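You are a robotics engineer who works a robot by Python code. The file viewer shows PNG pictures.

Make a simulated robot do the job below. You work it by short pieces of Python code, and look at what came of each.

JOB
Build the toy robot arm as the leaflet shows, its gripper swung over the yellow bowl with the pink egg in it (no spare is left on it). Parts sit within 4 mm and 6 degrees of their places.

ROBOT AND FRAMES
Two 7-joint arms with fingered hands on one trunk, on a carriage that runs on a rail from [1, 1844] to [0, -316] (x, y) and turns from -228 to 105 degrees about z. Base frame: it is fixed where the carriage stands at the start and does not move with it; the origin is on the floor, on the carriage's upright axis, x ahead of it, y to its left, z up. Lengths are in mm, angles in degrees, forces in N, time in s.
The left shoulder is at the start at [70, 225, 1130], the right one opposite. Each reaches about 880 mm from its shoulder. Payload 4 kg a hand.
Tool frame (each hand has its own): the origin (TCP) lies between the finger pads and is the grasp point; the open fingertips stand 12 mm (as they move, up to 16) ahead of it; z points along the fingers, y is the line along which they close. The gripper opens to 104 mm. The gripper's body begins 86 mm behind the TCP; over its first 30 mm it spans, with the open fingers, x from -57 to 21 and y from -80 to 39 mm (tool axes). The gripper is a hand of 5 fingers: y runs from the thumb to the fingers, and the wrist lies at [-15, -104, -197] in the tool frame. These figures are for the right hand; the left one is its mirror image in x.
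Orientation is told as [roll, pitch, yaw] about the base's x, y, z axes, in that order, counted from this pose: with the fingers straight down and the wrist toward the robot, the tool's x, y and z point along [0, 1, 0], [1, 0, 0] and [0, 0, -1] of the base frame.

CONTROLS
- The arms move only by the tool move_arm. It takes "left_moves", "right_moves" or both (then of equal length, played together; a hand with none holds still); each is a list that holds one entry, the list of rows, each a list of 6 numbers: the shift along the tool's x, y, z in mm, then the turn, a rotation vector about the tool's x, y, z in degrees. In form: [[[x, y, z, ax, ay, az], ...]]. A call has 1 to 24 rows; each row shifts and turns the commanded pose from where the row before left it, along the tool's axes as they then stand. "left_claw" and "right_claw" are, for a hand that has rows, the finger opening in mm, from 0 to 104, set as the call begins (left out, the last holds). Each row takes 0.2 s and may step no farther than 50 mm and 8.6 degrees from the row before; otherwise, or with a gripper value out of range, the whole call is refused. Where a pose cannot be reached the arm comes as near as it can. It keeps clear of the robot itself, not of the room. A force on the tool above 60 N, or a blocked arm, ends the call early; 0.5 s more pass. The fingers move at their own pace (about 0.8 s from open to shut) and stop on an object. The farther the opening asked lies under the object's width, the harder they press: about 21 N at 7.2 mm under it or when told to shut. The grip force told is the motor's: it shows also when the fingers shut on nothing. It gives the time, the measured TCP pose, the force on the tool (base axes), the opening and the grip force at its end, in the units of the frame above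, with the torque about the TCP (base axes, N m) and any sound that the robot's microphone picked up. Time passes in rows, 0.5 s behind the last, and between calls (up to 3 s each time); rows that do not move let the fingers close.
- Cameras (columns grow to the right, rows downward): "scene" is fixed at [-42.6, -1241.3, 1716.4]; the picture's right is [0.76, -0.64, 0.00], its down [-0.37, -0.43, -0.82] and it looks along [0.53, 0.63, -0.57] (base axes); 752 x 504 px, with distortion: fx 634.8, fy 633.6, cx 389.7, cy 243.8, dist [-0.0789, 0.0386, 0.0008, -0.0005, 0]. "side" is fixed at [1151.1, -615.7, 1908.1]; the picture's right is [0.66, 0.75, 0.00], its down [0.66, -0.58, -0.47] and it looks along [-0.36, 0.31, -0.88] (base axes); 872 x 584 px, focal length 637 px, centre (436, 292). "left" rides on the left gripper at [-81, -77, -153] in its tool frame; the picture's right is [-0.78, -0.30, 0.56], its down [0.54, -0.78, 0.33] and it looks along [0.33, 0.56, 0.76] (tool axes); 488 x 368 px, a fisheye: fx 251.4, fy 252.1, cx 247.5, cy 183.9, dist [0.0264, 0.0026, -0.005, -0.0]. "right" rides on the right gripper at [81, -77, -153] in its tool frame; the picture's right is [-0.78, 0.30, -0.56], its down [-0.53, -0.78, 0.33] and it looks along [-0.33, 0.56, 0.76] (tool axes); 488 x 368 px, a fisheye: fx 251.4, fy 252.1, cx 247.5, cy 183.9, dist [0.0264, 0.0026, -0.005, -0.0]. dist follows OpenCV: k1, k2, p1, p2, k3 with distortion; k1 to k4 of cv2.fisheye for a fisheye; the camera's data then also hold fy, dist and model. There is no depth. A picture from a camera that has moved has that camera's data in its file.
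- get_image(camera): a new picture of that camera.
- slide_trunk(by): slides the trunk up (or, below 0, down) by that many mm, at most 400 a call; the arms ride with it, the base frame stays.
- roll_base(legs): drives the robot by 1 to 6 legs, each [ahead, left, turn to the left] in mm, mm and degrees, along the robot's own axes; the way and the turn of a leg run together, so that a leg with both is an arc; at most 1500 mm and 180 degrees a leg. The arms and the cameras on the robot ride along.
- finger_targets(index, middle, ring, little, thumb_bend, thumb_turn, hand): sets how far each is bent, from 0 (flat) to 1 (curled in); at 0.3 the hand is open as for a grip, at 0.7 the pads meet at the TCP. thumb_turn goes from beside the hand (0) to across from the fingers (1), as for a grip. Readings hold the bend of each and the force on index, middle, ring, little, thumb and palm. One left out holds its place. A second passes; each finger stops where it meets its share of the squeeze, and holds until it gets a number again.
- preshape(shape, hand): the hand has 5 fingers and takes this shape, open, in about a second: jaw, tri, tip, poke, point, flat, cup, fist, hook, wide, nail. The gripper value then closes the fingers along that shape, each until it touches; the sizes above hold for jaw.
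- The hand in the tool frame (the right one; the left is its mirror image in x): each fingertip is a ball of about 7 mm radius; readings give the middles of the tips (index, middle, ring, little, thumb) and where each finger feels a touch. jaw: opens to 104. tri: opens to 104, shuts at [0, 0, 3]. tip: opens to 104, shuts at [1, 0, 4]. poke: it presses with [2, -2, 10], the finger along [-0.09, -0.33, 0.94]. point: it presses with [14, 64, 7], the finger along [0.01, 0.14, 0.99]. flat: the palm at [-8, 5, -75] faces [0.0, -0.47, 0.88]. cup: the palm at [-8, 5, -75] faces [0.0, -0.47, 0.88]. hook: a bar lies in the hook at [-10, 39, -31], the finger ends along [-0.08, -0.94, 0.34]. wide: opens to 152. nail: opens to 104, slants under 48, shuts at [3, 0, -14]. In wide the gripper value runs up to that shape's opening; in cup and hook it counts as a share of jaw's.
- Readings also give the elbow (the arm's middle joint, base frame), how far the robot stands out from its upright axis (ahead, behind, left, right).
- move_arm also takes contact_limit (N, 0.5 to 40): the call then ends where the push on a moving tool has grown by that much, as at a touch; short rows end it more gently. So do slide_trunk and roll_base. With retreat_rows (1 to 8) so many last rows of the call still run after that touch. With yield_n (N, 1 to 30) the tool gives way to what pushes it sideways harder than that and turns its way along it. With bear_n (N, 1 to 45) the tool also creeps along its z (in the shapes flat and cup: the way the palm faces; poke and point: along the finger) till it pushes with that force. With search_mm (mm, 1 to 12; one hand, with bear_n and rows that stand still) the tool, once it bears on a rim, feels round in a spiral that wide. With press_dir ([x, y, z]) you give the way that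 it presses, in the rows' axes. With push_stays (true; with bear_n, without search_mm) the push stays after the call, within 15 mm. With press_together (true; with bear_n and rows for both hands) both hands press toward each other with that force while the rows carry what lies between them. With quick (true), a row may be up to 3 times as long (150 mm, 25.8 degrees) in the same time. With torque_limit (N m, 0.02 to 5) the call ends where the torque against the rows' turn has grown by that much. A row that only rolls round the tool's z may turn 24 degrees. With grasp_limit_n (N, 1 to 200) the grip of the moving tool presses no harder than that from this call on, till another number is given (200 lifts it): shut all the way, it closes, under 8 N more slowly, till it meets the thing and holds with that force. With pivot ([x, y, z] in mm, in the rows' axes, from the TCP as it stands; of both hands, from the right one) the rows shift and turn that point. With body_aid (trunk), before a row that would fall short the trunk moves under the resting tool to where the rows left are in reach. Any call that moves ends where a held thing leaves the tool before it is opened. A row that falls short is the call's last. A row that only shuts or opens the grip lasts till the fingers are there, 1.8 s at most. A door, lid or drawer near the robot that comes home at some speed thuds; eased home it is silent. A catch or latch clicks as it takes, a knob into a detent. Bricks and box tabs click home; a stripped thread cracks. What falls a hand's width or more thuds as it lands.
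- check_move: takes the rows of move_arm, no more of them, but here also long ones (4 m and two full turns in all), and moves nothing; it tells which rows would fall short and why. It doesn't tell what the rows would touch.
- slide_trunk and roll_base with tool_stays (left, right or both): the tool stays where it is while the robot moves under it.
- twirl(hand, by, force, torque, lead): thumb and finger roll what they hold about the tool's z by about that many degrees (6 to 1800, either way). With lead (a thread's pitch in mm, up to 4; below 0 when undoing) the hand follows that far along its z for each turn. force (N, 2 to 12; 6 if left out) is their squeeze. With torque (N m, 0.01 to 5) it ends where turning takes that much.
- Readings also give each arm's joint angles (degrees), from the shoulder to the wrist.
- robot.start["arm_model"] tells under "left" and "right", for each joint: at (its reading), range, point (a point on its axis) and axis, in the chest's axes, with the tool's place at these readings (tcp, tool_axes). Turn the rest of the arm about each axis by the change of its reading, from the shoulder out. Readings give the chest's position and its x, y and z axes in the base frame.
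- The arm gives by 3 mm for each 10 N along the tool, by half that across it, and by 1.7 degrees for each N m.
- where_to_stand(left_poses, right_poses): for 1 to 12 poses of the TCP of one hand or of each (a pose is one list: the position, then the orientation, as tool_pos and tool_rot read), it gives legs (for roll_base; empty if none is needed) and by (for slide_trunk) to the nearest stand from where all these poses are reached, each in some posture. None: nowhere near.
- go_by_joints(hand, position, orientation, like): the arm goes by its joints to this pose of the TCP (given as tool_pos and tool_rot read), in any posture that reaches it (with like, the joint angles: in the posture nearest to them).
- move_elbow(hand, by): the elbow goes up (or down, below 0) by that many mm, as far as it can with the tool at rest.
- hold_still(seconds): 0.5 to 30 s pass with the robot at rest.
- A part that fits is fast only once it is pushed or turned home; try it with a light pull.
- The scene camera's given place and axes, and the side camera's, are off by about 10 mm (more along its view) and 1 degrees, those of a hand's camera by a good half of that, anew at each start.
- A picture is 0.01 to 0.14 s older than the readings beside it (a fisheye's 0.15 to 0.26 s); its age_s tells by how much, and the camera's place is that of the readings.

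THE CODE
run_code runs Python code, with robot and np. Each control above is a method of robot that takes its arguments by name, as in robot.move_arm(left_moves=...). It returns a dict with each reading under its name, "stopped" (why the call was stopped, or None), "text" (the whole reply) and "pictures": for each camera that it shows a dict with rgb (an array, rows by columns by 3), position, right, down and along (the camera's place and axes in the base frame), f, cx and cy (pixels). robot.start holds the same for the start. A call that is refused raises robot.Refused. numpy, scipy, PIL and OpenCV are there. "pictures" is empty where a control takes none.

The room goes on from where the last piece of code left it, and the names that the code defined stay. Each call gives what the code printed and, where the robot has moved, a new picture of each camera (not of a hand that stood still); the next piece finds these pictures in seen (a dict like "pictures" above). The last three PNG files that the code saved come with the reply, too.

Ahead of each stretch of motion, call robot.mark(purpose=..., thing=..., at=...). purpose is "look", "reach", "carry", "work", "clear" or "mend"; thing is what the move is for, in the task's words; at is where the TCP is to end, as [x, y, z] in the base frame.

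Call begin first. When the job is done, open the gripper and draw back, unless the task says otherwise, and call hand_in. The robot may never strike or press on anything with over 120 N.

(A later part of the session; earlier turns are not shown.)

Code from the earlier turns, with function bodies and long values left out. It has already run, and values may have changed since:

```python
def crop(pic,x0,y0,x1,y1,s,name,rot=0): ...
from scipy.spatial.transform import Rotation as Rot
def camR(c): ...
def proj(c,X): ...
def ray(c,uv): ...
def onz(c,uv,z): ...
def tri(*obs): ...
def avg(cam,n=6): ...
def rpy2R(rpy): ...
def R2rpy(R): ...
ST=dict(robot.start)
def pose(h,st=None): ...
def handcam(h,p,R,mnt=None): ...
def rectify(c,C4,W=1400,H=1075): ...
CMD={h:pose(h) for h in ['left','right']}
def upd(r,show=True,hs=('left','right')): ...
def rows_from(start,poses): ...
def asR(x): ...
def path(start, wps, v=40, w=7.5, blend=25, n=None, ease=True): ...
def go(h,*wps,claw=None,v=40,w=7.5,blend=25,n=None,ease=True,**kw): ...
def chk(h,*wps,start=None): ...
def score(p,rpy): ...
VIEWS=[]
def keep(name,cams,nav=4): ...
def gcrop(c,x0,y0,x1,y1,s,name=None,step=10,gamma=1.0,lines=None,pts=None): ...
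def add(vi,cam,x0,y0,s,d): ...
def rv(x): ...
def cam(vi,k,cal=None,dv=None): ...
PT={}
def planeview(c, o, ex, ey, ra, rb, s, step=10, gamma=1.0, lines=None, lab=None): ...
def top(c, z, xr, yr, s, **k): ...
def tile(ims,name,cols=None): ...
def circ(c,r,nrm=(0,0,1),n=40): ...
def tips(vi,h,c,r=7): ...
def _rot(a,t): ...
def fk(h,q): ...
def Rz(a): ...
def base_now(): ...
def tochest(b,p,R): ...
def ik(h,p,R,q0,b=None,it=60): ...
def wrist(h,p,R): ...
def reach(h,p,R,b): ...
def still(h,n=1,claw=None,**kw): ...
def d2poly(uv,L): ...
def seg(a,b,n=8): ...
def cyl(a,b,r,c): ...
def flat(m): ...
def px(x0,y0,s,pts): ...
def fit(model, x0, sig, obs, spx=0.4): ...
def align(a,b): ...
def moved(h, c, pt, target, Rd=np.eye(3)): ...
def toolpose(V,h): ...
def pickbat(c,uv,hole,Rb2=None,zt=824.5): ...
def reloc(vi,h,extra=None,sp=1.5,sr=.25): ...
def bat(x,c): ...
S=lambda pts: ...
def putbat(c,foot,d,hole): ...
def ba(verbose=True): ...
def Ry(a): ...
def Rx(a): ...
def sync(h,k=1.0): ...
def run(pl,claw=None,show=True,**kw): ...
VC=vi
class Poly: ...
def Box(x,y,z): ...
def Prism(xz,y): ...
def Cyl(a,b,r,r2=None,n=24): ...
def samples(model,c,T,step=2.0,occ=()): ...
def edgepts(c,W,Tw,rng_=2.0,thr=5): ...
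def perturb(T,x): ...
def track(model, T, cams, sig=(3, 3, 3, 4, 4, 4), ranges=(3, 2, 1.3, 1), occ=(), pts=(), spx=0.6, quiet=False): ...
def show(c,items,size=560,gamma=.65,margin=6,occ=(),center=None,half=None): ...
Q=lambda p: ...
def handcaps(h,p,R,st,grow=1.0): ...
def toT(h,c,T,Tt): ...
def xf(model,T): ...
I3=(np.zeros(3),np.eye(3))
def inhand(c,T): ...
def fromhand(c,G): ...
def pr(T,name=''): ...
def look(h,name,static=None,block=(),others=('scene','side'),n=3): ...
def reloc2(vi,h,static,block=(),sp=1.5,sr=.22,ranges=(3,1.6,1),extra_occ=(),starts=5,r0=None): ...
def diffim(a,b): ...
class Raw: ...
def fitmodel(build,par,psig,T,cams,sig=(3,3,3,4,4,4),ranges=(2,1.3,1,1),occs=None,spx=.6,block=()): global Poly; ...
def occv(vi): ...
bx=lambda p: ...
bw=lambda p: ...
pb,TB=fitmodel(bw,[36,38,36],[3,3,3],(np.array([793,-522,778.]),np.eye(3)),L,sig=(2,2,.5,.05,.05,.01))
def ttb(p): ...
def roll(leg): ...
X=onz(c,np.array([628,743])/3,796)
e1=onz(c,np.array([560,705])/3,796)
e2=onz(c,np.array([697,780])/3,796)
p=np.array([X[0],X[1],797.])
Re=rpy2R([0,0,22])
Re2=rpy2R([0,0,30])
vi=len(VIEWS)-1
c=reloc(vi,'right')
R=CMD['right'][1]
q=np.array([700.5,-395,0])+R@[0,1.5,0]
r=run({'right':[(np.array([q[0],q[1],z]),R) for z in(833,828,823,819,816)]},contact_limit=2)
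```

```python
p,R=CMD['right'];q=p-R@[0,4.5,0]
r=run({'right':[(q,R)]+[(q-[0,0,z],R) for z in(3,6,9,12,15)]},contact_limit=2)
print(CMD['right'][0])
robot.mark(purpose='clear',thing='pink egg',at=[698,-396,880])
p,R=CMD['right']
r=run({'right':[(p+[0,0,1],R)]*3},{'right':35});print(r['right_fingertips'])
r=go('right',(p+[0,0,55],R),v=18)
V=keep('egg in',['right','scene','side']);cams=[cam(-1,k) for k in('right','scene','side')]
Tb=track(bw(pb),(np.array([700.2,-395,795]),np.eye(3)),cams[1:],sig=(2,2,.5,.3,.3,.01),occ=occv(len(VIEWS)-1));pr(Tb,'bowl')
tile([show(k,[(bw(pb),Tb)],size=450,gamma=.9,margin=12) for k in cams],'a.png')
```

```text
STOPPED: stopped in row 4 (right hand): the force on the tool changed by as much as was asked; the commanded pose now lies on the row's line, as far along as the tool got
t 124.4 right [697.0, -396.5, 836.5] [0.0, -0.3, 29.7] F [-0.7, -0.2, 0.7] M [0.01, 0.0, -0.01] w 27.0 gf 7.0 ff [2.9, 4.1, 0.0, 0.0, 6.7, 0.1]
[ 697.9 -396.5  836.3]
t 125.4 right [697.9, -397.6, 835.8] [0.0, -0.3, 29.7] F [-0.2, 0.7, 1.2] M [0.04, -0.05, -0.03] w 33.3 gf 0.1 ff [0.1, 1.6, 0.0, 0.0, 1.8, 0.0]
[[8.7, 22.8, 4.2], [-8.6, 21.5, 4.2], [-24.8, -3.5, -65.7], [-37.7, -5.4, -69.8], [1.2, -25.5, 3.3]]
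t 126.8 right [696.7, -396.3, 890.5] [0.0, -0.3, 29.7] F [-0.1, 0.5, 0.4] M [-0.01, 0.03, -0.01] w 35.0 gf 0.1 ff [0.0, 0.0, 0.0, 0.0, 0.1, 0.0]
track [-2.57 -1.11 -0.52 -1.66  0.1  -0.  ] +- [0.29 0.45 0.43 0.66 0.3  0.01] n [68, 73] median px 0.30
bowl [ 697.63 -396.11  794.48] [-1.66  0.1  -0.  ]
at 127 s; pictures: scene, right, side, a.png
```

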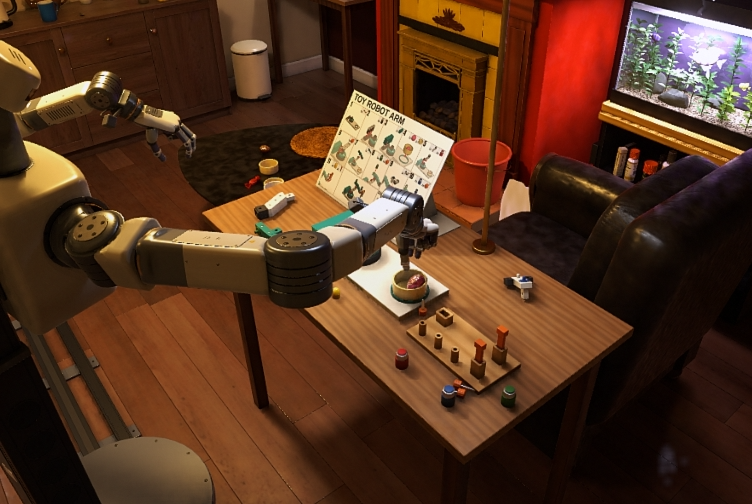

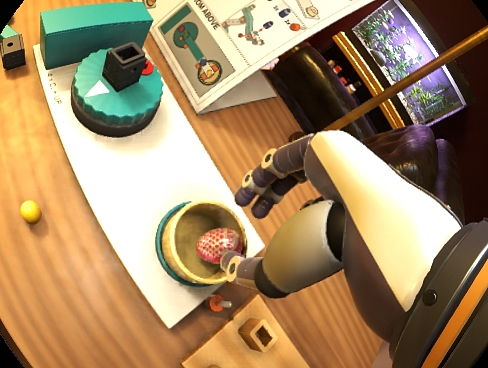

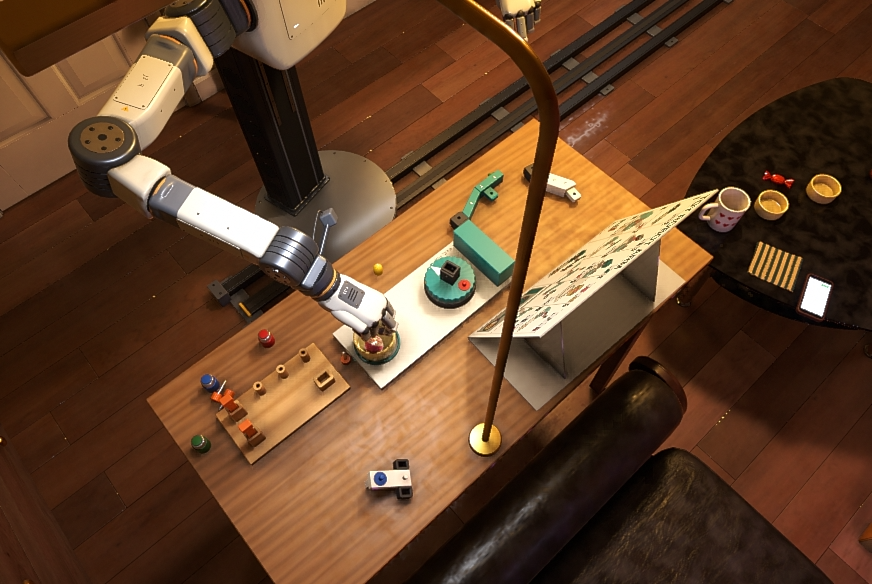

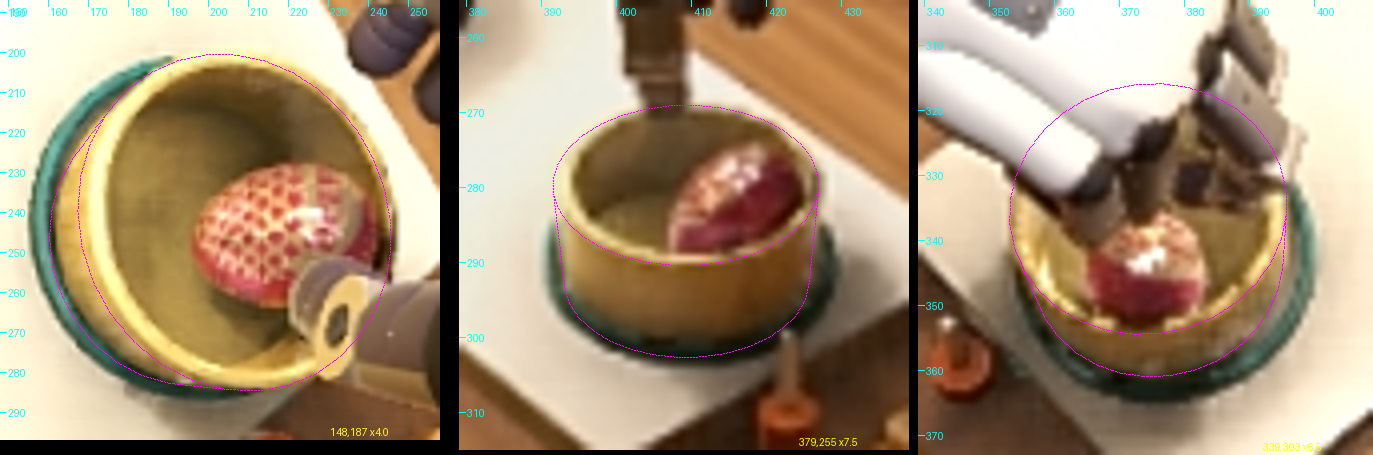

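```python
V=keep('egg in 2',['right','scene','side']);vi=len(VIEWS)-1
add(vi,'right',0,0,1,dict(pNR=(169.5,329),tFL=(259.5,295),lBR=(196.5,112),pNL=(34.5,46)))
c=reloc(vi,'right');cams=[c,cam(vi,'scene'),cam(vi,'side')]
bw2=[Cyl([0,0,0],[0,0,36.8],35,39.8,32)]
Tb=track(bw2,(np.array([699,-395.5,795]),np.eye(3)),cams,sig=(2,2,.5,.05,.05,.01),occ=occv(vi));pr(Tb,'bowl')
RING=[Cyl([*PT['ring'][:2],794.8],[*PT['ring'][:2],799],44.5,None,32)]
tile([show(k,[(bw2,Tb),(RING,I3,(255,0,0))],size=520,gamma=.9,margin=8) for k in cams],'a.png');print(PT['ring'])
```

```text
reloc [ 0.47 -0.79 -3.61  0.09  0.05  0.28] res px [ 0.  -0.3 -0.3 -0.4  2.3  1.7 -1.4 -0.1]
track [-2.23 -0.14  0.03 -0.    2.51 -0.  ] +- [0.22 0.14 0.29 0.05 0.27 0.01] n [113, 63, 54] median px 0.32
bowl [ 696.77 -395.64  795.03] [-0.    2.51 -0.  ]
[ 700.27 -394.77  798.58]
at 127 s; pictures: a.png
```

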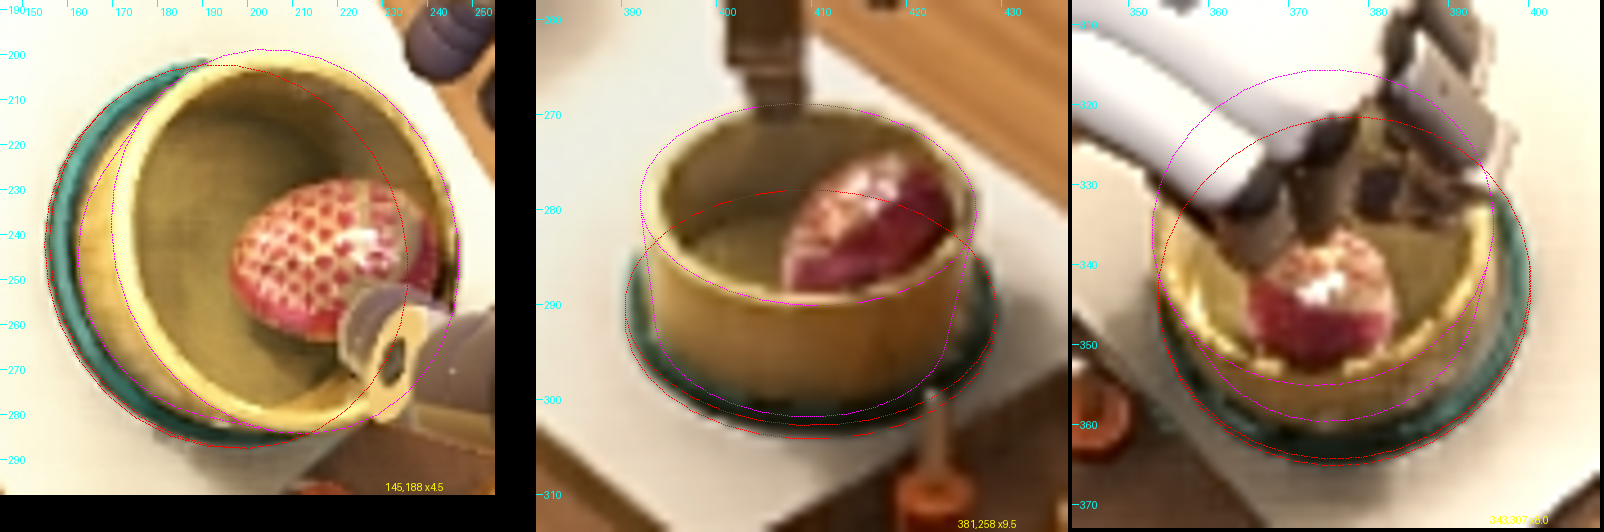

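```python
print('egg',tri((cams[0],(221,246)),(cams[1],(415.5,282)),(cams[2],(374,344.5))))
def walls(hx,hy,ix,iy,z0,z1,cx=0):
    return [Box((cx-hx,cx+hx),(iy,hy),(z0,z1)),Box((cx-hx,cx+hx),(-hy,-iy),(z0,z1)),Box((cx-hx,cx-ix),(-iy,iy),(z0,z1)),Box((cx+ix,cx+hx),(-iy,iy),(z0,z1))]
def sock(p):
    z0,hx,hy,zs,ly,zl,ix,iy,zh=p
    return [Box((-hx,hx),(-hy,hy),(z0,zs))]+walls(hx,ly,ix,iy,zs,zl)+[Cyl([0,-hy-.2,zh],[0,hy+.2,zh],2.8,None,12)]
L=[(2,'left'),(4,'left'),(7,'left'),(10,'left'),(11,'left'),(13,'left'),(14,'left'),(15,'left'),(VC,'left'),(0,'side'),(0,'scene')]
# start from hand-picked points
X1,_=tri((cam(4,'left'),(203+165/6,112+220/6)),(cam(7,'left'),(235+157/6,108+240/6)),(cam(10,'left'),(263+194/6,110+237/6)),(cam(13,'left'),(304+190/5.5,99+224/5.5)),(cam(15,'left'),(265+178/4.5,56+216/4.5)),(cam(VC,'left'),(191.3,91.5)),(cam(2,'left'),(400+148/5.5,227+202/5.5)));print('pin hole',X1,_)
X2,_=tri((cam(4,'left'),(203+322/6,112+247/6)),(cam(7,'left'),(235+335/6,108+232/6)),(cam(10,'left'),(263+340/6,110+268/6)),(cam(13,'left'),(304+332/5.5,99+260/5.5)),(cam(15,'left'),(265+340/4.5,56+270/4.5)),(cam(2,'left'),(400+177/5.5,227+322/5.5)));print('front foot',X2,_)
X3,_=tri((cam(7,'left'),(235+240/6,108+321/6)),(cam(10,'left'),(263+180/6,110+330/6)),(cam(13,'left'),(304+176/5.5,99+322/5.5)),(cam(15,'left'),(265+175/4.5,56+332/4.5)),(cam(2,'left'),(400+100/5.5,227+205/5.5)));print('rear foot',X3,_)
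az=np.degrees(np.arctan2(*(X2-X3)[1::-1]));ce=(X2+X3)/2+Rz(az)@[0,12,0];print(az,ce)
ps,TS=fitmodel(sock,[ce[2],14.5,12,864,10,867,10.4,6.4,X1[2]],[1.5]*9,(ce*[1,1,0],Rz(az)),[cam(*g) for g in L],sig=(2,2,.001,.001,.001,2),occs=[occv(g[0]) for g in L])
tile([show(cam(*g),[(sock(ps),TS)],size=380,gamma=.45,margin=5) for g in [L[i] for i in(0,2,5,7,8,9)]+[(vi,'right'),(vi-2,'right')]],'a.png',4)
```

```text
egg (array([ 708.18, -406.23,  823.76]), array([ 0.08, -0.31,  0.5 ,  0.62, -0.28, -0.52]))
pin hole [ 697.45 -193.28  856.13] [-0.47 -0.19  0.22  0.38 -0.   -0.33  0.7  -0.06  0.78  0.1  -0.22  0.27 -0.48 -1.27]
front foot [ 683.21 -196.95  831.98] [-0.34  0.45  0.84 -0.35  0.1   0.51  0.56  0.35 -0.82 -1.19 -0.51  0.02]
rear foot [ 711.21 -190.15  831.92] [ 0.04  0.18 -0.34 -0.13 -0.31 -0.01  0.5  -0.15 -0.15  0.07]
-166.34470108122412 [ 700.04 -205.21  831.95]
par [832.15  14.73  13.35 865.65  10.29 866.29  10.8    8.09 856.96] +- [0.12 0.04 0.06 0.08 0.06 0.07 0.07 0.05 0.21] median px 0.27
 [ 700.45 -205.73    0.  ] [   0.     -0.   -165.16]
at 127 s; pictures: a.png
```

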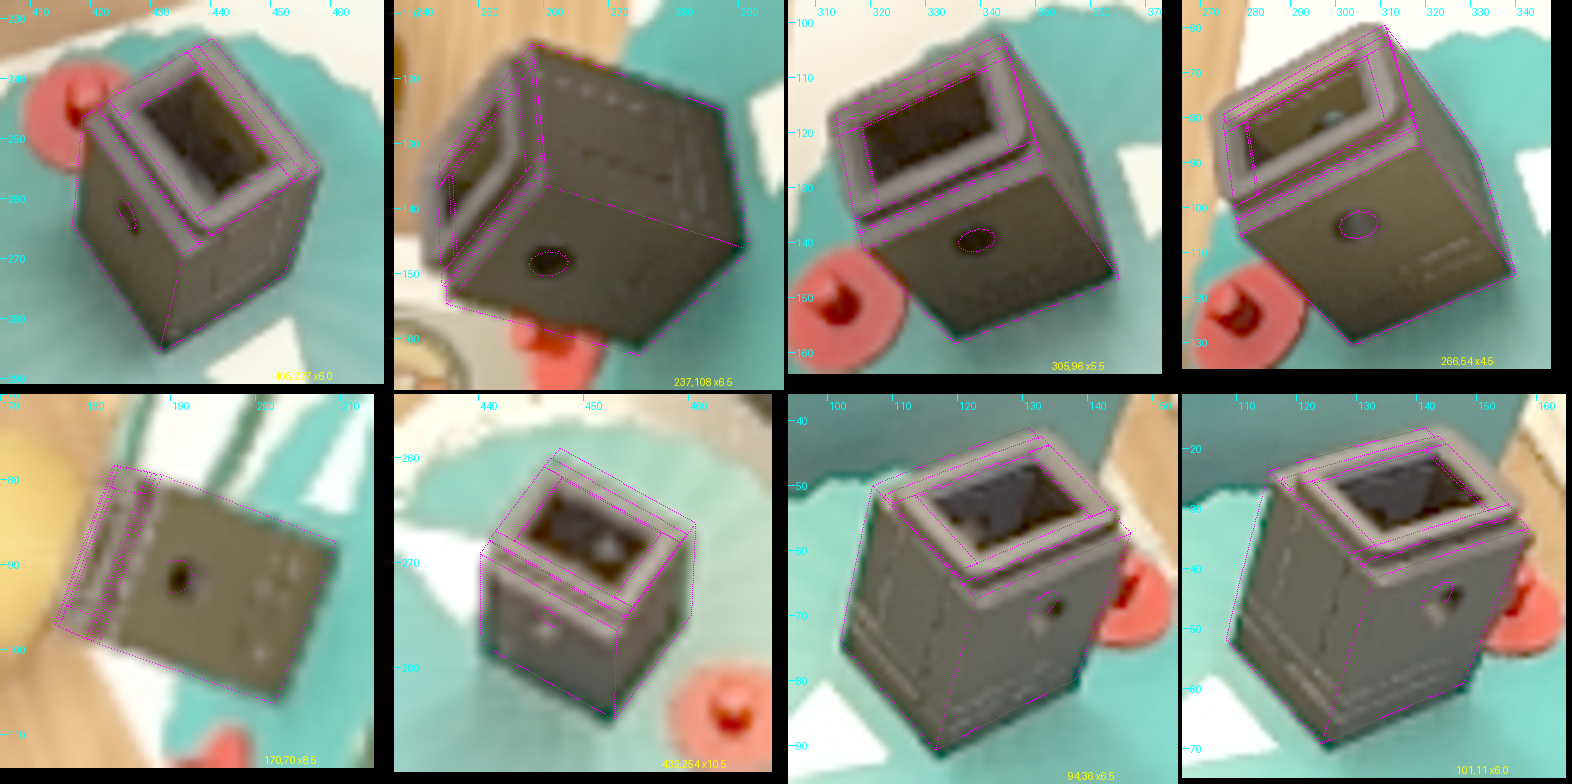

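```python
ps,TS=fitmodel(sock,[832,14.7,13.2,865.3,10.3,868.3,10.6,6.4,856.5],[1]*9,TS,[cam(*g) for g in L],sig=(2,2,.001,.001,.001,2),occs=[occv(g[0]) for g in L],ranges=(1.3,1,1))
c=cam(VC,'left')
print({k:PT[k] for k in['wS','wT','gS','gT','w1','g1']})
tile([top(c,806,(585,740),(90,180),6,gamma=1.1),top(c,798,(690,740),(120,170),9,gamma=1.2)],'a.png')
tile([top(c,805,(540,625),(-110,80),7,gamma=.7),top(cam(4,'left'),805,(575,625),(-110,-30),10,gamma=.6)],'b.png',1)
```

```text
par [832.09  14.7   13.89 865.52  10.22 868.23  10.78   6.25 856.96] +- [0.12 0.03 0.05 0.07 0.06 0.07 0.08 0.05 0.21] median px 0.28
 [ 700.67 -206.23    0.  ] [   0.     -0.   -164.92]
{'wS': array([609.09, 124.52, 806.78]), 'wT': array([714.61, 145.17, 797.9 ]), 'gS': array([596.99, -86.47, 806.16]), 'gT': array([592.74,  13.5 , 798.42]), 'w1': array([638.1 , 122.74, 806.77]), 'g1': array([586.03, -40.92, 806.18])}
at 127 s; pictures: a.png, b.png
```

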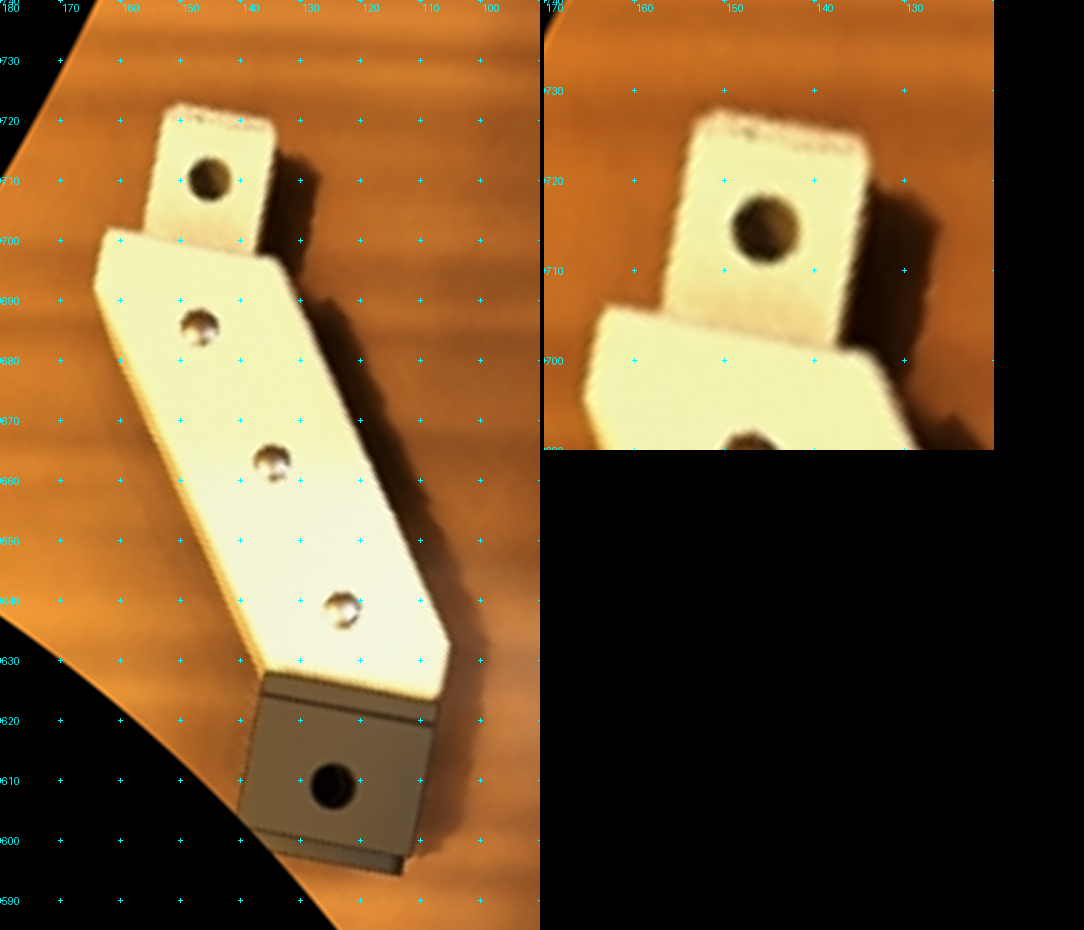

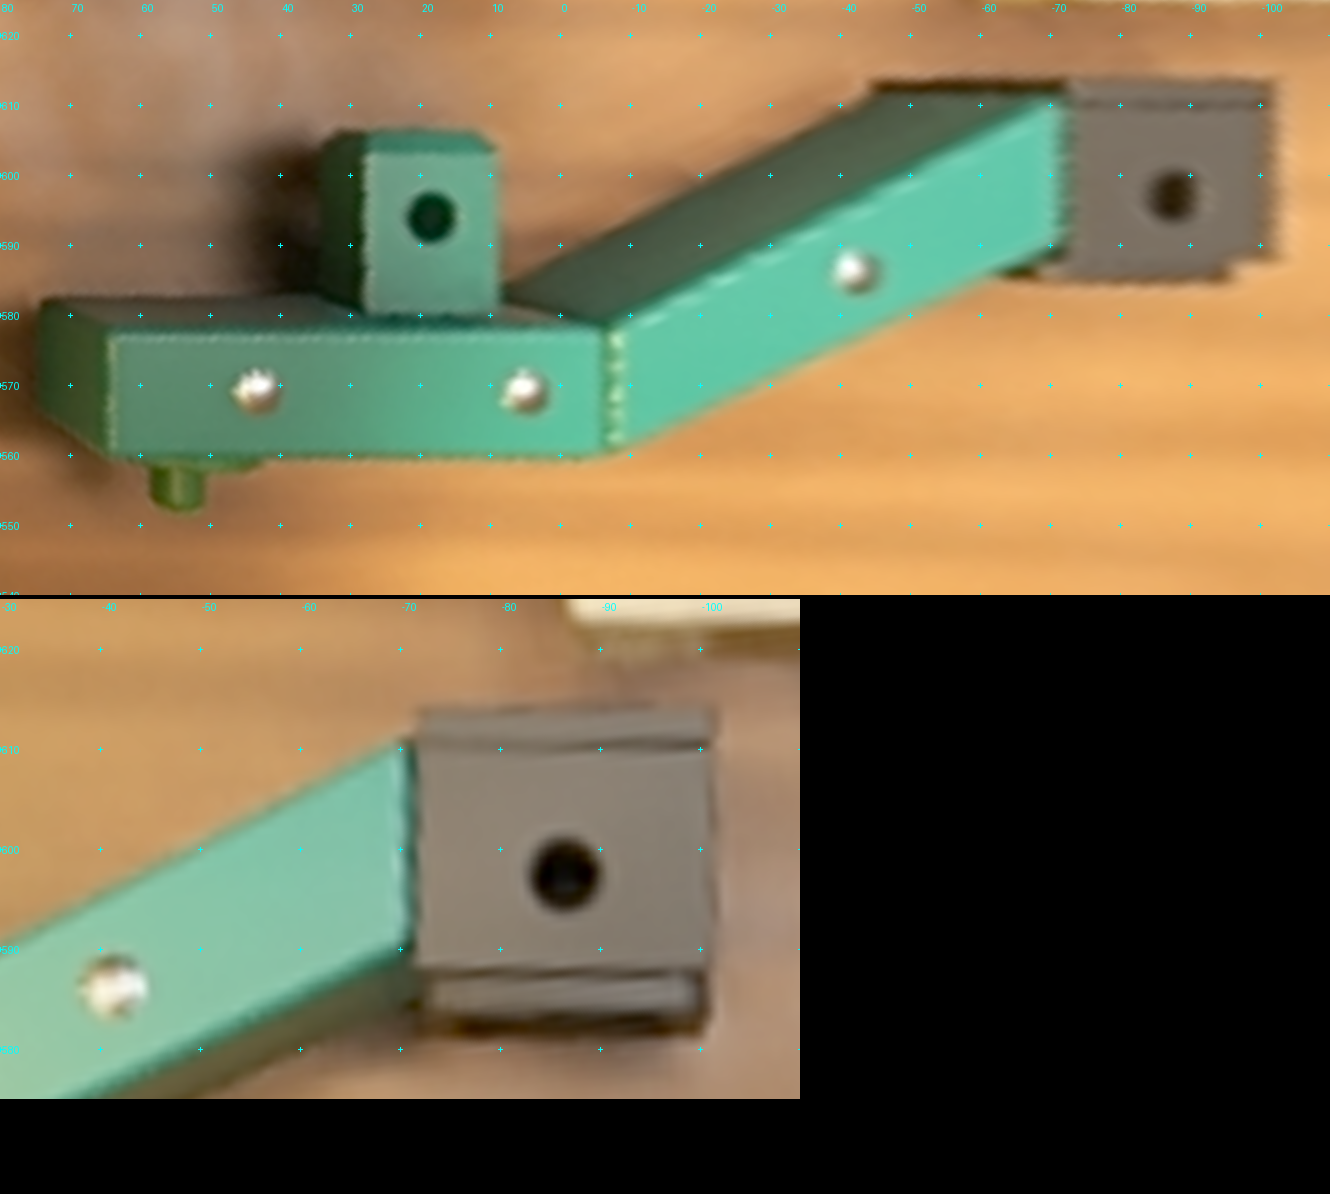

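```python
def socket(x,z,hy):  # x, z of its pin hole
    return [Box((x-14.8,x+14.8),(-hy,hy),(z-16.8,z+9.2))]+walls(14.8,10.3,10.75,6.3,z+9.2,z+12.1,x)+[Cyl([x,-hy-.2,z],[x,hy+.2,z],3.6,None,12)]
def tenon(tx,ty,zt,zb):
    return [Box((-tx,tx),(-ty,ty),(zb+2.5,zt)),Poly([[a*tx,b*ty,zb+2.5] for a in(-1,1) for b in(-1,1)]+[[a*(tx-2),b*(ty-2),zb] for a in(-1,1) for b in(-1,1)]),Cyl([0,-ty-.2,0],[0,ty+.2,0],3.6,None,12)]
def wlink(p):
    hy,tx,ty,zt,zb,sx,sz,k1,k2=p
    return [Prism([(-14.8,zt),(14.8,zt),(sx+14.8,k1),(sx+14.8,sz-16.8),(sx-14.8,sz-16.8),(-14.8,k2)],(-hy,hy))]+tenon(tx,ty,zt,zb)+socket(sx,sz,hy)
def glink(p):
    hy,tx,ty,zt,zb,sx,sz,xr,zu,xb,z1,z2,px_=p
    return [Box((xr,xb),(-hy,hy),(zt,zu)),Prism([(xb,zt),(xb,zu),(sx-14.8,z2),(sx-14.8,z1)],(-hy,hy))]+tenon(tx,ty,zt,zb)+socket(sx,sz,hy)+[Cyl([px_,0,zu],[px_,0,zu+1],12,None,16),Cyl([px_,0,zu+1],[px_,0,zu+9],3.3,None,12)]
def lying(az): 
    f=Rz(az)@[1,0,0];u=Rz(az-90)@[1,0,0];return np.c_[f,np.cross(u,f),u]
Lw=[(VC,'left'),(2,'left'),(1,'left'),(0,'left'),(0,'scene'),(0,'side'),(22,'left')]
Lg=[(VC,'left'),(3,'left'),(4,'left'),(5,'left'),(7,'left'),(11,'left'),(17,'left'),(21,'left'),(0,'left'),(0,'scene'),(0,'side'),(0,'right'),(22,'left')]
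print([ (i,V['name']) for i,V in enumerate(VIEWS)][20:], lying(-99.7))
pw,TW=fitmodel(wlink,[14,10,5.7,15,-12,38.2,100.3,73.7,26],[1]*9,(np.array([714.6,145.2,792.3]),lying(-99.7)),[cam(*g) for g in Lw],sig=(1,1,1,.3,.3,1),occs=[occv(g[0]) for g in Lw],ranges=(1.5,1,1))
pg,TG=fitmodel(glink,[14,10,5.7,14.7,-12,100,-4.3,-50.5,33,21,-18,2.5,-31],[1]*13,(np.array([592.7,13.5,792.3]),lying(-90.3)),[cam(*g) for g in Lg],sig=(1,1,1,.3,.3,1),occs=[occv(g[0]) for g in Lg],ranges=(1.5,1,1))
WL=wlink(pw);GL=glink(pg);SOCK=sock(ps)
tile([show(cam(*g),[(WL,TW)],size=500,gamma=1) for g in Lw[:2]]+[show(cam(*g),[(GL,TG)],size=500,gamma=.7) for g in Lg[:1]],'a.png',3)
```

```text
[(20, 'cover on 3'), (21, 'cover on 4'), (22, 'cover done'), (23, 'bowl above'), (24, 'right high'), (25, 'bowl gripped'), (26, 'bowl over ring'), (27, 'egg above'), (28, 'egg over bowl'), (29, 'egg in'), (30, 'egg in 2')] [[-0.17  0.   -0.99]
 [-0.99  0.    0.17]
 [ 0.    1.    0.  ]]
par [ 13.34   9.98   5.58  15.26 -13.34  39.85 100.    73.27  25.23] +- [0.14 0.09 0.22 0.22 0.22 0.25 0.23 0.29 0.25] median px 0.19
 [714.68 145.35 791.97] [  89.55    0.19 -100.49]
par [ 13.54   9.78   6.13  15.08 -12.58 100.24  -3.84 -50.94  33.3   20.87 -18.43   2.28 -31.42] +- [0.06 0.08 0.14 0.17 0.17 0.08 0.2  0.14 0.17 0.12 0.22 0.21 0.2 ] median px 0.27
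 [592.9   13.68 791.97] [ 90.58  -0.22 -89.93]
at 127 s; pictures: a.png
```

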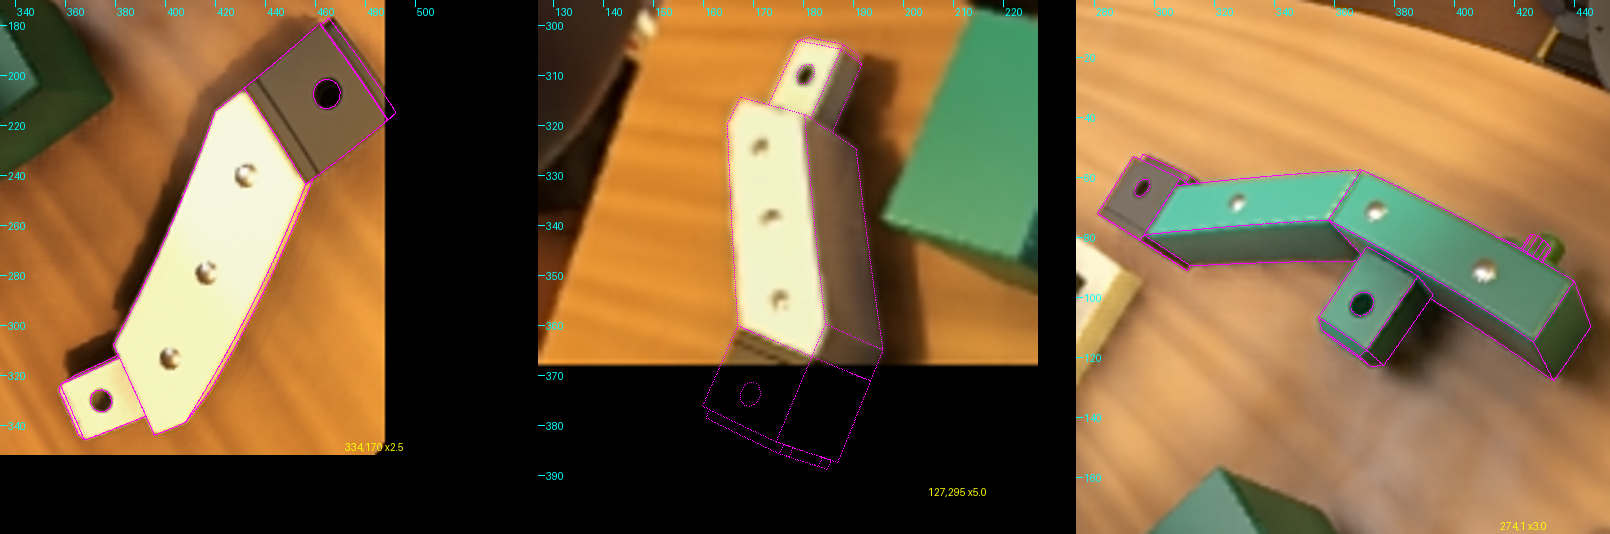

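```python
pw=np.array([13.5,10,5.9,15.2,-13,40,100,73.3,25.4]);WL=wlink(pw)
pg=np.array([13.5,10,5.9,15.1,-13,100,-4,-51,33.2,21,-18.4,2.3,-34.5]);GL=glink(pg)
TW=(TW[0],lying(-100.5));TG=(TG[0],lying(-89.95))
def frame(y,z):
    z=np.array(z,float);z/=np.linalg.norm(z);y=np.array(y,float);y-=z*(y@z);y/=np.linalg.norm(y);return np.c_[np.cross(y,z),y,z]
def mul(A,B): return A[0]+A[1]@B[0],A[1]@B[1]
def inv(A): return -A[1].T@A[0],A[1].T
def up(T,z,v=(0,0,1)): return T[0]+np.array(v,float)*z,T[1]
sl=np.arctan2(40,73.3-15.2);print(np.degrees(sl));nrm=np.array([np.cos(sl),0,-np.sin(sl)]);tt=-np.array([np.sin(sl),0,np.cos(sl)]);al=np.radians(22)
mid=((np.array([14.8,0,15.2])@nrm)+(np.array([-14.8,0,25.4])@nrm))/2;g=np.array([14.,0,42]);g+=nrm*(mid-g@nrm);print(g)
GW=(g+[0,5,0],frame(-nrm,np.array([0,-np.cos(al),0])+np.sin(al)*tt))
TWf=(np.array([700.6,-206.0,856.8]),Rz(-165.2))
Pw=mul(TW,GW);Pf=mul(TWf,GW);print(Pw[0],R2rpy(Pw[1]),Pf[0],R2rpy(Pf[1]))
def simik(h,poses,q=None,b=None,every=3):
    q=np.array(ST[h+'_joint angles']) if q is None else q
    for i,(p,R) in enumerate(poses):
        q,e,pts=ik(h,p,R,q,b,it=25)
        if i%every==0 or i==len(poses)-1 or e>1: print(np.round(p),np.round(q),'e %.0f'%e,'elbow',np.round(pts[3]),'wrist',np.round(pts[5]))
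    return q
w1=[([690,-330,945],rpy2R([0,0,45])),([665,40,930],Pw[1]),up(Pw,50)]
q=simik('right',path(CMD['right'],w1+[Pw]))
w2=[up(Pw,110),([660,-80,990],Rot.from_matrix([Pw[1],Pf[1]]).mean().as_matrix()),up(Pf,70),Pf]
q=simik('right',path(Pw,w2),q)
print(chk('right',*w1,Pw,*w2))
```

```text
34.5461735382959
[14.64  0.   41.56]
[671.15 138.53 796.97] [-22.     0.   114.05] [ 687.73 -214.57  898.36] [ 68.   -34.55  14.8 ]
[ 696. -379.  906.] [ 105.   71. -114.   85.  102.  -44.  -10.] e 0 elbow [ 327. -575. 1153.] wrist [ 618. -450. 1103.]
[ 687. -280.  943.] [ 101.   64. -103.   87.  106.  -50.  -23.] e 0 elbow [ 359. -548. 1154.] wrist [ 627. -372. 1138.]
[ 679. -170.  939.] [ 94.  53. -95.  86. 106. -49. -36.] e 0 elbow [ 401. -500. 1140.] wrist [ 632. -277. 1129.]
[672. -60. 934.] [ 88.  39. -88.  80. 107. -52. -52.] e 0 elbow [ 441. -427. 1119.] wrist [ 642. -177. 1123.]
[666.  48. 922.] [ 84.  22. -82.  65. 106. -57. -71.] e 0 elbow [ 462. -329. 1096.] wrist [ 653.  -72. 1110.]
[671. 132. 847.] [ 77.   5. -80.  44. 103. -54. -79.] e 0 elbow [ 449. -230. 1056.] wrist [ 658.   12. 1036.]
[671. 139. 797.] [ 73.   1. -77.  36. 102. -52. -85.] e 0 elbow [ 437. -208. 1030.] wrist [659.  19. 986.]
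[671. 139. 821.] [ 74.   3. -77.  40. 101. -54. -82.] e 0 elbow [ 442. -215. 1040.] wrist [ 659.   19. 1009.]
[670. 114. 916.] [ 79.  11. -72.  52. 101. -60. -71.] e 0 elbow [ 457. -261. 1071.] wrist [ 664.  -17. 1098.]
[665.  23. 951.] [ 71.  27. -59.  67. 107. -60. -60.] e 0 elbow [ 446. -364. 1035.] wrist [ 673. -146. 1097.]
[661. -67. 985.] [ 59.  39. -42.  76. 115. -60. -50.] e 0 elbow [ 409. -437.  998.] wrist [ 666. -267. 1086.]
[ 670. -128.  982.] [ 44.  40. -24.  77. 118. -59. -42.] e 0 elbow [ 369. -459.  950.] wrist [ 656. -345. 1035.]
[ 681. -184.  973.] [ 31.  37.  -7.  77. 119. -57. -31.] e 0 elbow [ 329. -459.  905.] wrist [ 635. -403.  983.]
[ 688. -215.  914.] [ 24.  30.   4.  72. 116. -60. -32.] e 0 elbow [ 301. -432.  867.] wrist [ 620. -428.  904.]
[ 688. -215.  898.] [ 24.  28.   5.  70. 115. -62. -34.] e 0 elbow [ 300. -423.  862.] wrist [ 620. -428.  889.]
every row is in reach
right fingertips at the last pose, as now bent (base frame): [[701.0, -204.0, 917.0], [711.0, -208.0, 904.0], [697.0, -278.0, 892.0], [705.0, -285.0, 884.0], [667.0, -218.0, 882.0]]
at 127 s; pictures: scene, side
```

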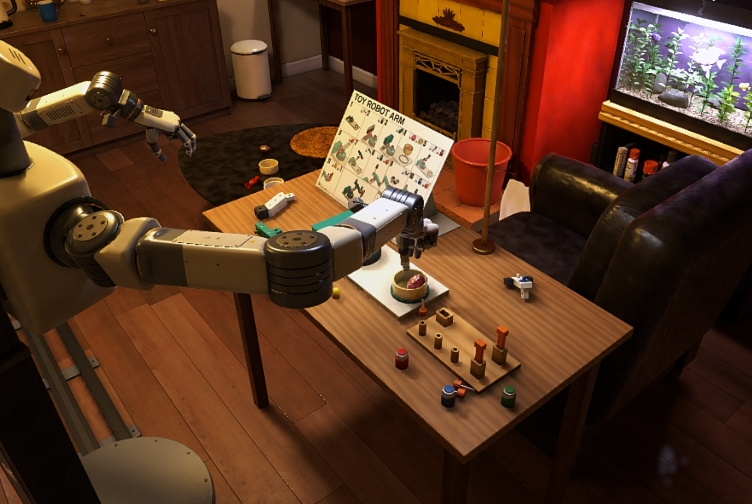

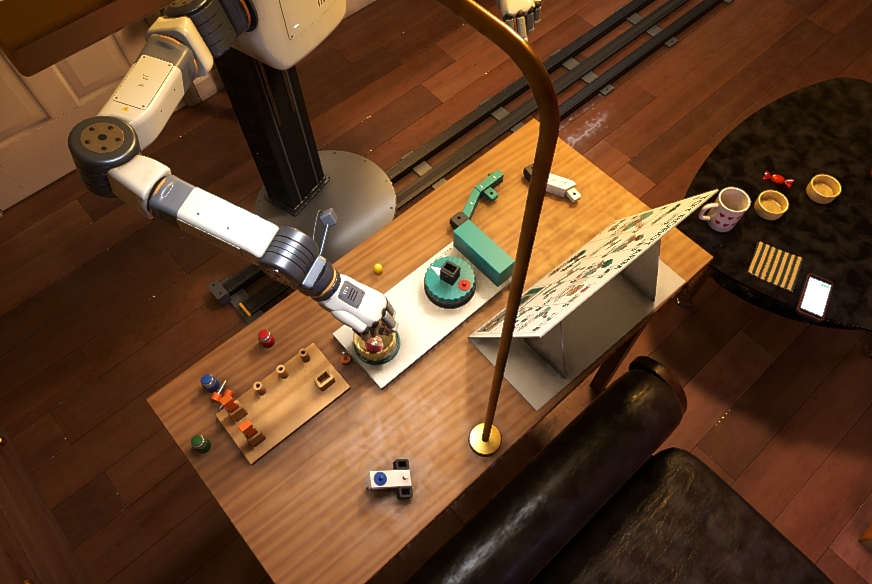

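```python
al=np.radians(30)
GW=(g+[0,5,0],frame(-nrm,np.array([0,-np.cos(al),0])+np.sin(al)*tt))
Pw=mul(TW,GW);Pf=mul(TWf,GW)
CMD['right']=((CMD['right'][0]+pose('right')[0])/2,CMD['right'][1])
robot.mark(purpose='reach',thing='white link',at=[float(x) for x in Pw[0]])
go('right',([690,-330,950],rpy2R([0,0,42])),([665,40,935],Pw[1]),up(Pw,45),claw=54,v=40,blend=35)
print(ST['right_joint angles'],ST['right_elbow'])
V=keep('white above',['right','scene','side']);vi=len(VIEWS)-1;c=cam(vi,'right')
gcrop(c,0,0,488,368,3,'a.png',gamma=.9,step=0,pts=[PT[k] for k in['wS','wT','w1','w2','w3','gS','gT','g1','g2','g3','lBL']])
```

```text
t 130.7 right [666.7, 137.4, 840.3] [-29.8, 0.1, 113.8] F [0.1, -0.4, 0.0] M [0.03, 0.0, 0.0] w 53.0 gf 0.1 ff [0.0, 0.1, 0.0, 0.1, 0.0, 0.0]
[83.4, 9.6, -98.4, 55.0, 114.5, -36.6, -77.8] [458.4, -257.3, 1084.3]
at 131 s; pictures: scene, right, side, a.png
```

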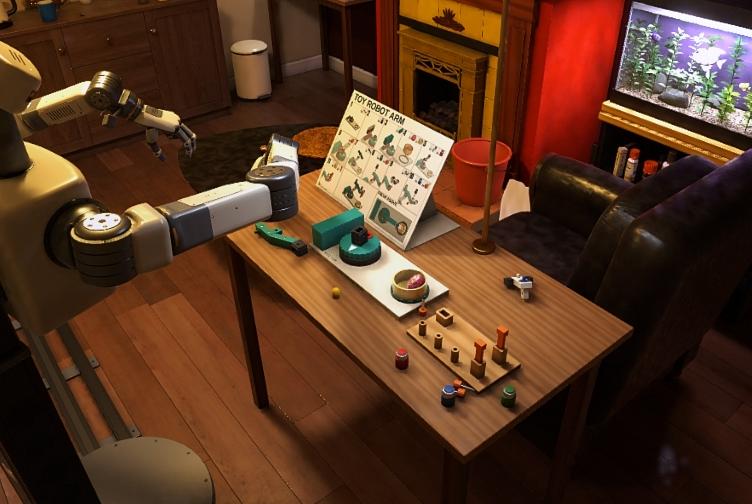

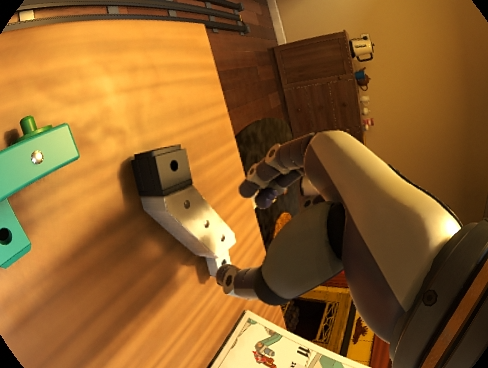

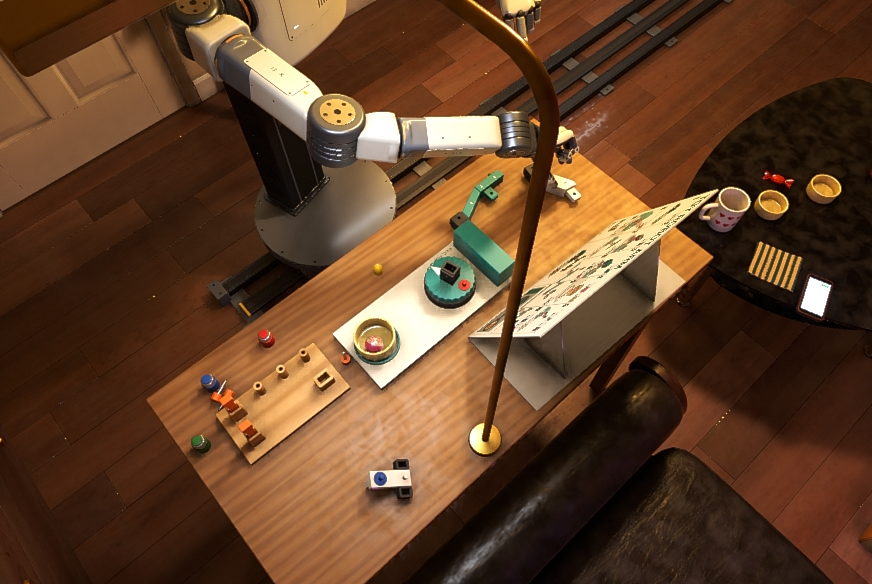

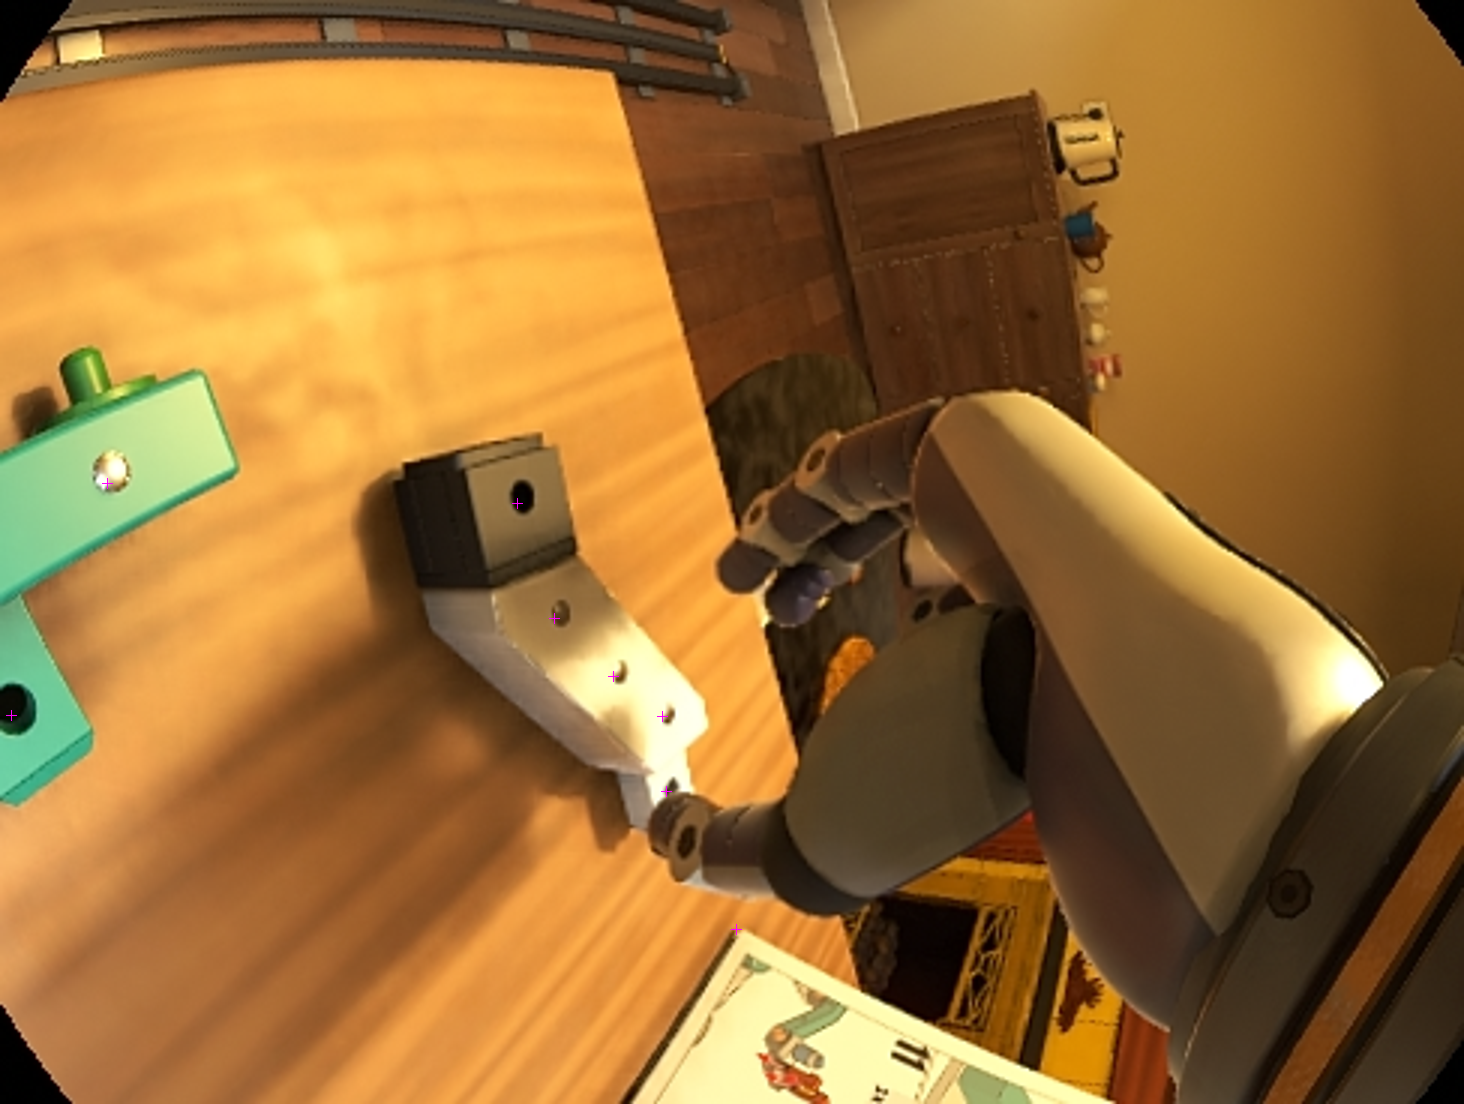

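```python
add(vi,'right',0,0,3,dict(wS=(522,496),w1=(561,612),w2=(620,671),w3=(668,714),wT=(671,786),g3=(112,470),gT=(14,708),lBL=(741,929)))
import io,contextlib
def baq(keys=()):
    s=io.StringIO()
    with contextlib.redirect_stdout(s): ba(list(keys))
    L_=s.getvalue().splitlines();print('\n'.join(L_[:4]+[l for l in L_[4:] if not l.startswith('(') or float(l.split('rms ')[1][:4])>.8 or l.startswith('(%d,'%(len(VIEWS)-1))]))
baq(['wS','wT','gS','gT','pNL','pFR'])
c=cam(vi,'right');print(c['tp']-CMD['right'][0])
TW2=track(WL,TW,[c],occ=occv(vi),sig=(1,1,1,.5,.5,1),ranges=(1.5,1,1));pr(TW2);pr(TW)
CMD['right']=(c['tp'].copy(),CMD['right'][1])
Pw=mul((TW2[0],TW[1]),GW)
go('right',up(Pw,10),Pw,v=18,blend=5)
r=still('right',4,claw=10,grasp_limit_n=200);print(r['right_fingertips'],r.get('right_touch'))
```

```text
scene [5.83 1.95 1.42 0.5  1.09 0.22] +- [3.22 2.48 3.44 0.11 0.12 0.11]
side [ -3.11 -11.35   8.96   0.11   0.28  -0.81] +- [2.84 2.47 2.56 0.12 0.12 0.1 ]
left [ 2.46  0.16  0.08 -0.04  0.25 -0.03] +- [0.65 0.62 1.43 0.1  0.1  0.1 ]
right [-5.83  1.37  2.82 -0.71  0.19 -0.14] +- [0.89 0.91 1.49 0.14 0.13 0.13]
(30, 'right') rms 1.28 [ 0.05 -0.65 -2.82  0.04  0.04  0.15] [('lBR', [1.7, 1.2]), ('pNL', [-1.4, -0.0])]
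(31, 'right') rms 0.24 [ 0.73 -0.78 -1.53  0.02  0.05 -0.03] []
pNL [626.05 -86.79 795.02] [0.63 0.54 1.45]
pFR [ 775.2  -446.5   794.82] [0.87 0.81 1.47]
gS [596.83 -86.36 806.22] [0.62 0.54 1.45]
gT [592.68  13.66 798.55] [0.71 0.61 1.5 ]
wS [608.79 124.72 806.41] [0.82 0.74 1.54]
wT [714.34 145.53 797.89] [0.95 0.8  1.54]
[-3.61 -1.86 -3.09]
track [-0.09 -0.86  1.1  -0.03  0.29 -0.31] +- [0.13 0.21 0.25 0.21 0.15 0.12] n [380] median px 0.27
 [714.59 144.49 793.07] [  89.72   -0.08 -100.81]
 [714.68 145.35 791.97] [  90.     0.  -100.5]
t 131.8 right [674.2, 140.7, 800.8] [-29.8, 0.1, 113.8] F [-0.1, 0.7, 0.9] M [0.0, 0.0, -0.02] w 53.0 gf 0.0 ff [0.0, 0.0, 0.0, 0.0, 0.0, 0.0]
t 133.4 right [674.3, 140.7, 800.6] [-29.8, 0.1, 113.8] F [-0.6, -0.8, 0.1] M [0.01, 0.0, -0.02] w 22.3 gf 20.9 ff [10.7, 10.0, 0.0, 0.1, 20.8, 0.0]
[[9.5, 18.8, 3.4], [-9.2, 19.8, 3.6], [-24.2, -6.3, -63.4], [-35.8, -8.6, -69.0], [0.1, -20.1, 2.4]] [[8.6, 15.1, 4.2], [-8.1, 15.0, 3.7], None, None, [0.4, -15.6, 2.7]]
at 133 s; pictures: scene, right, side
```

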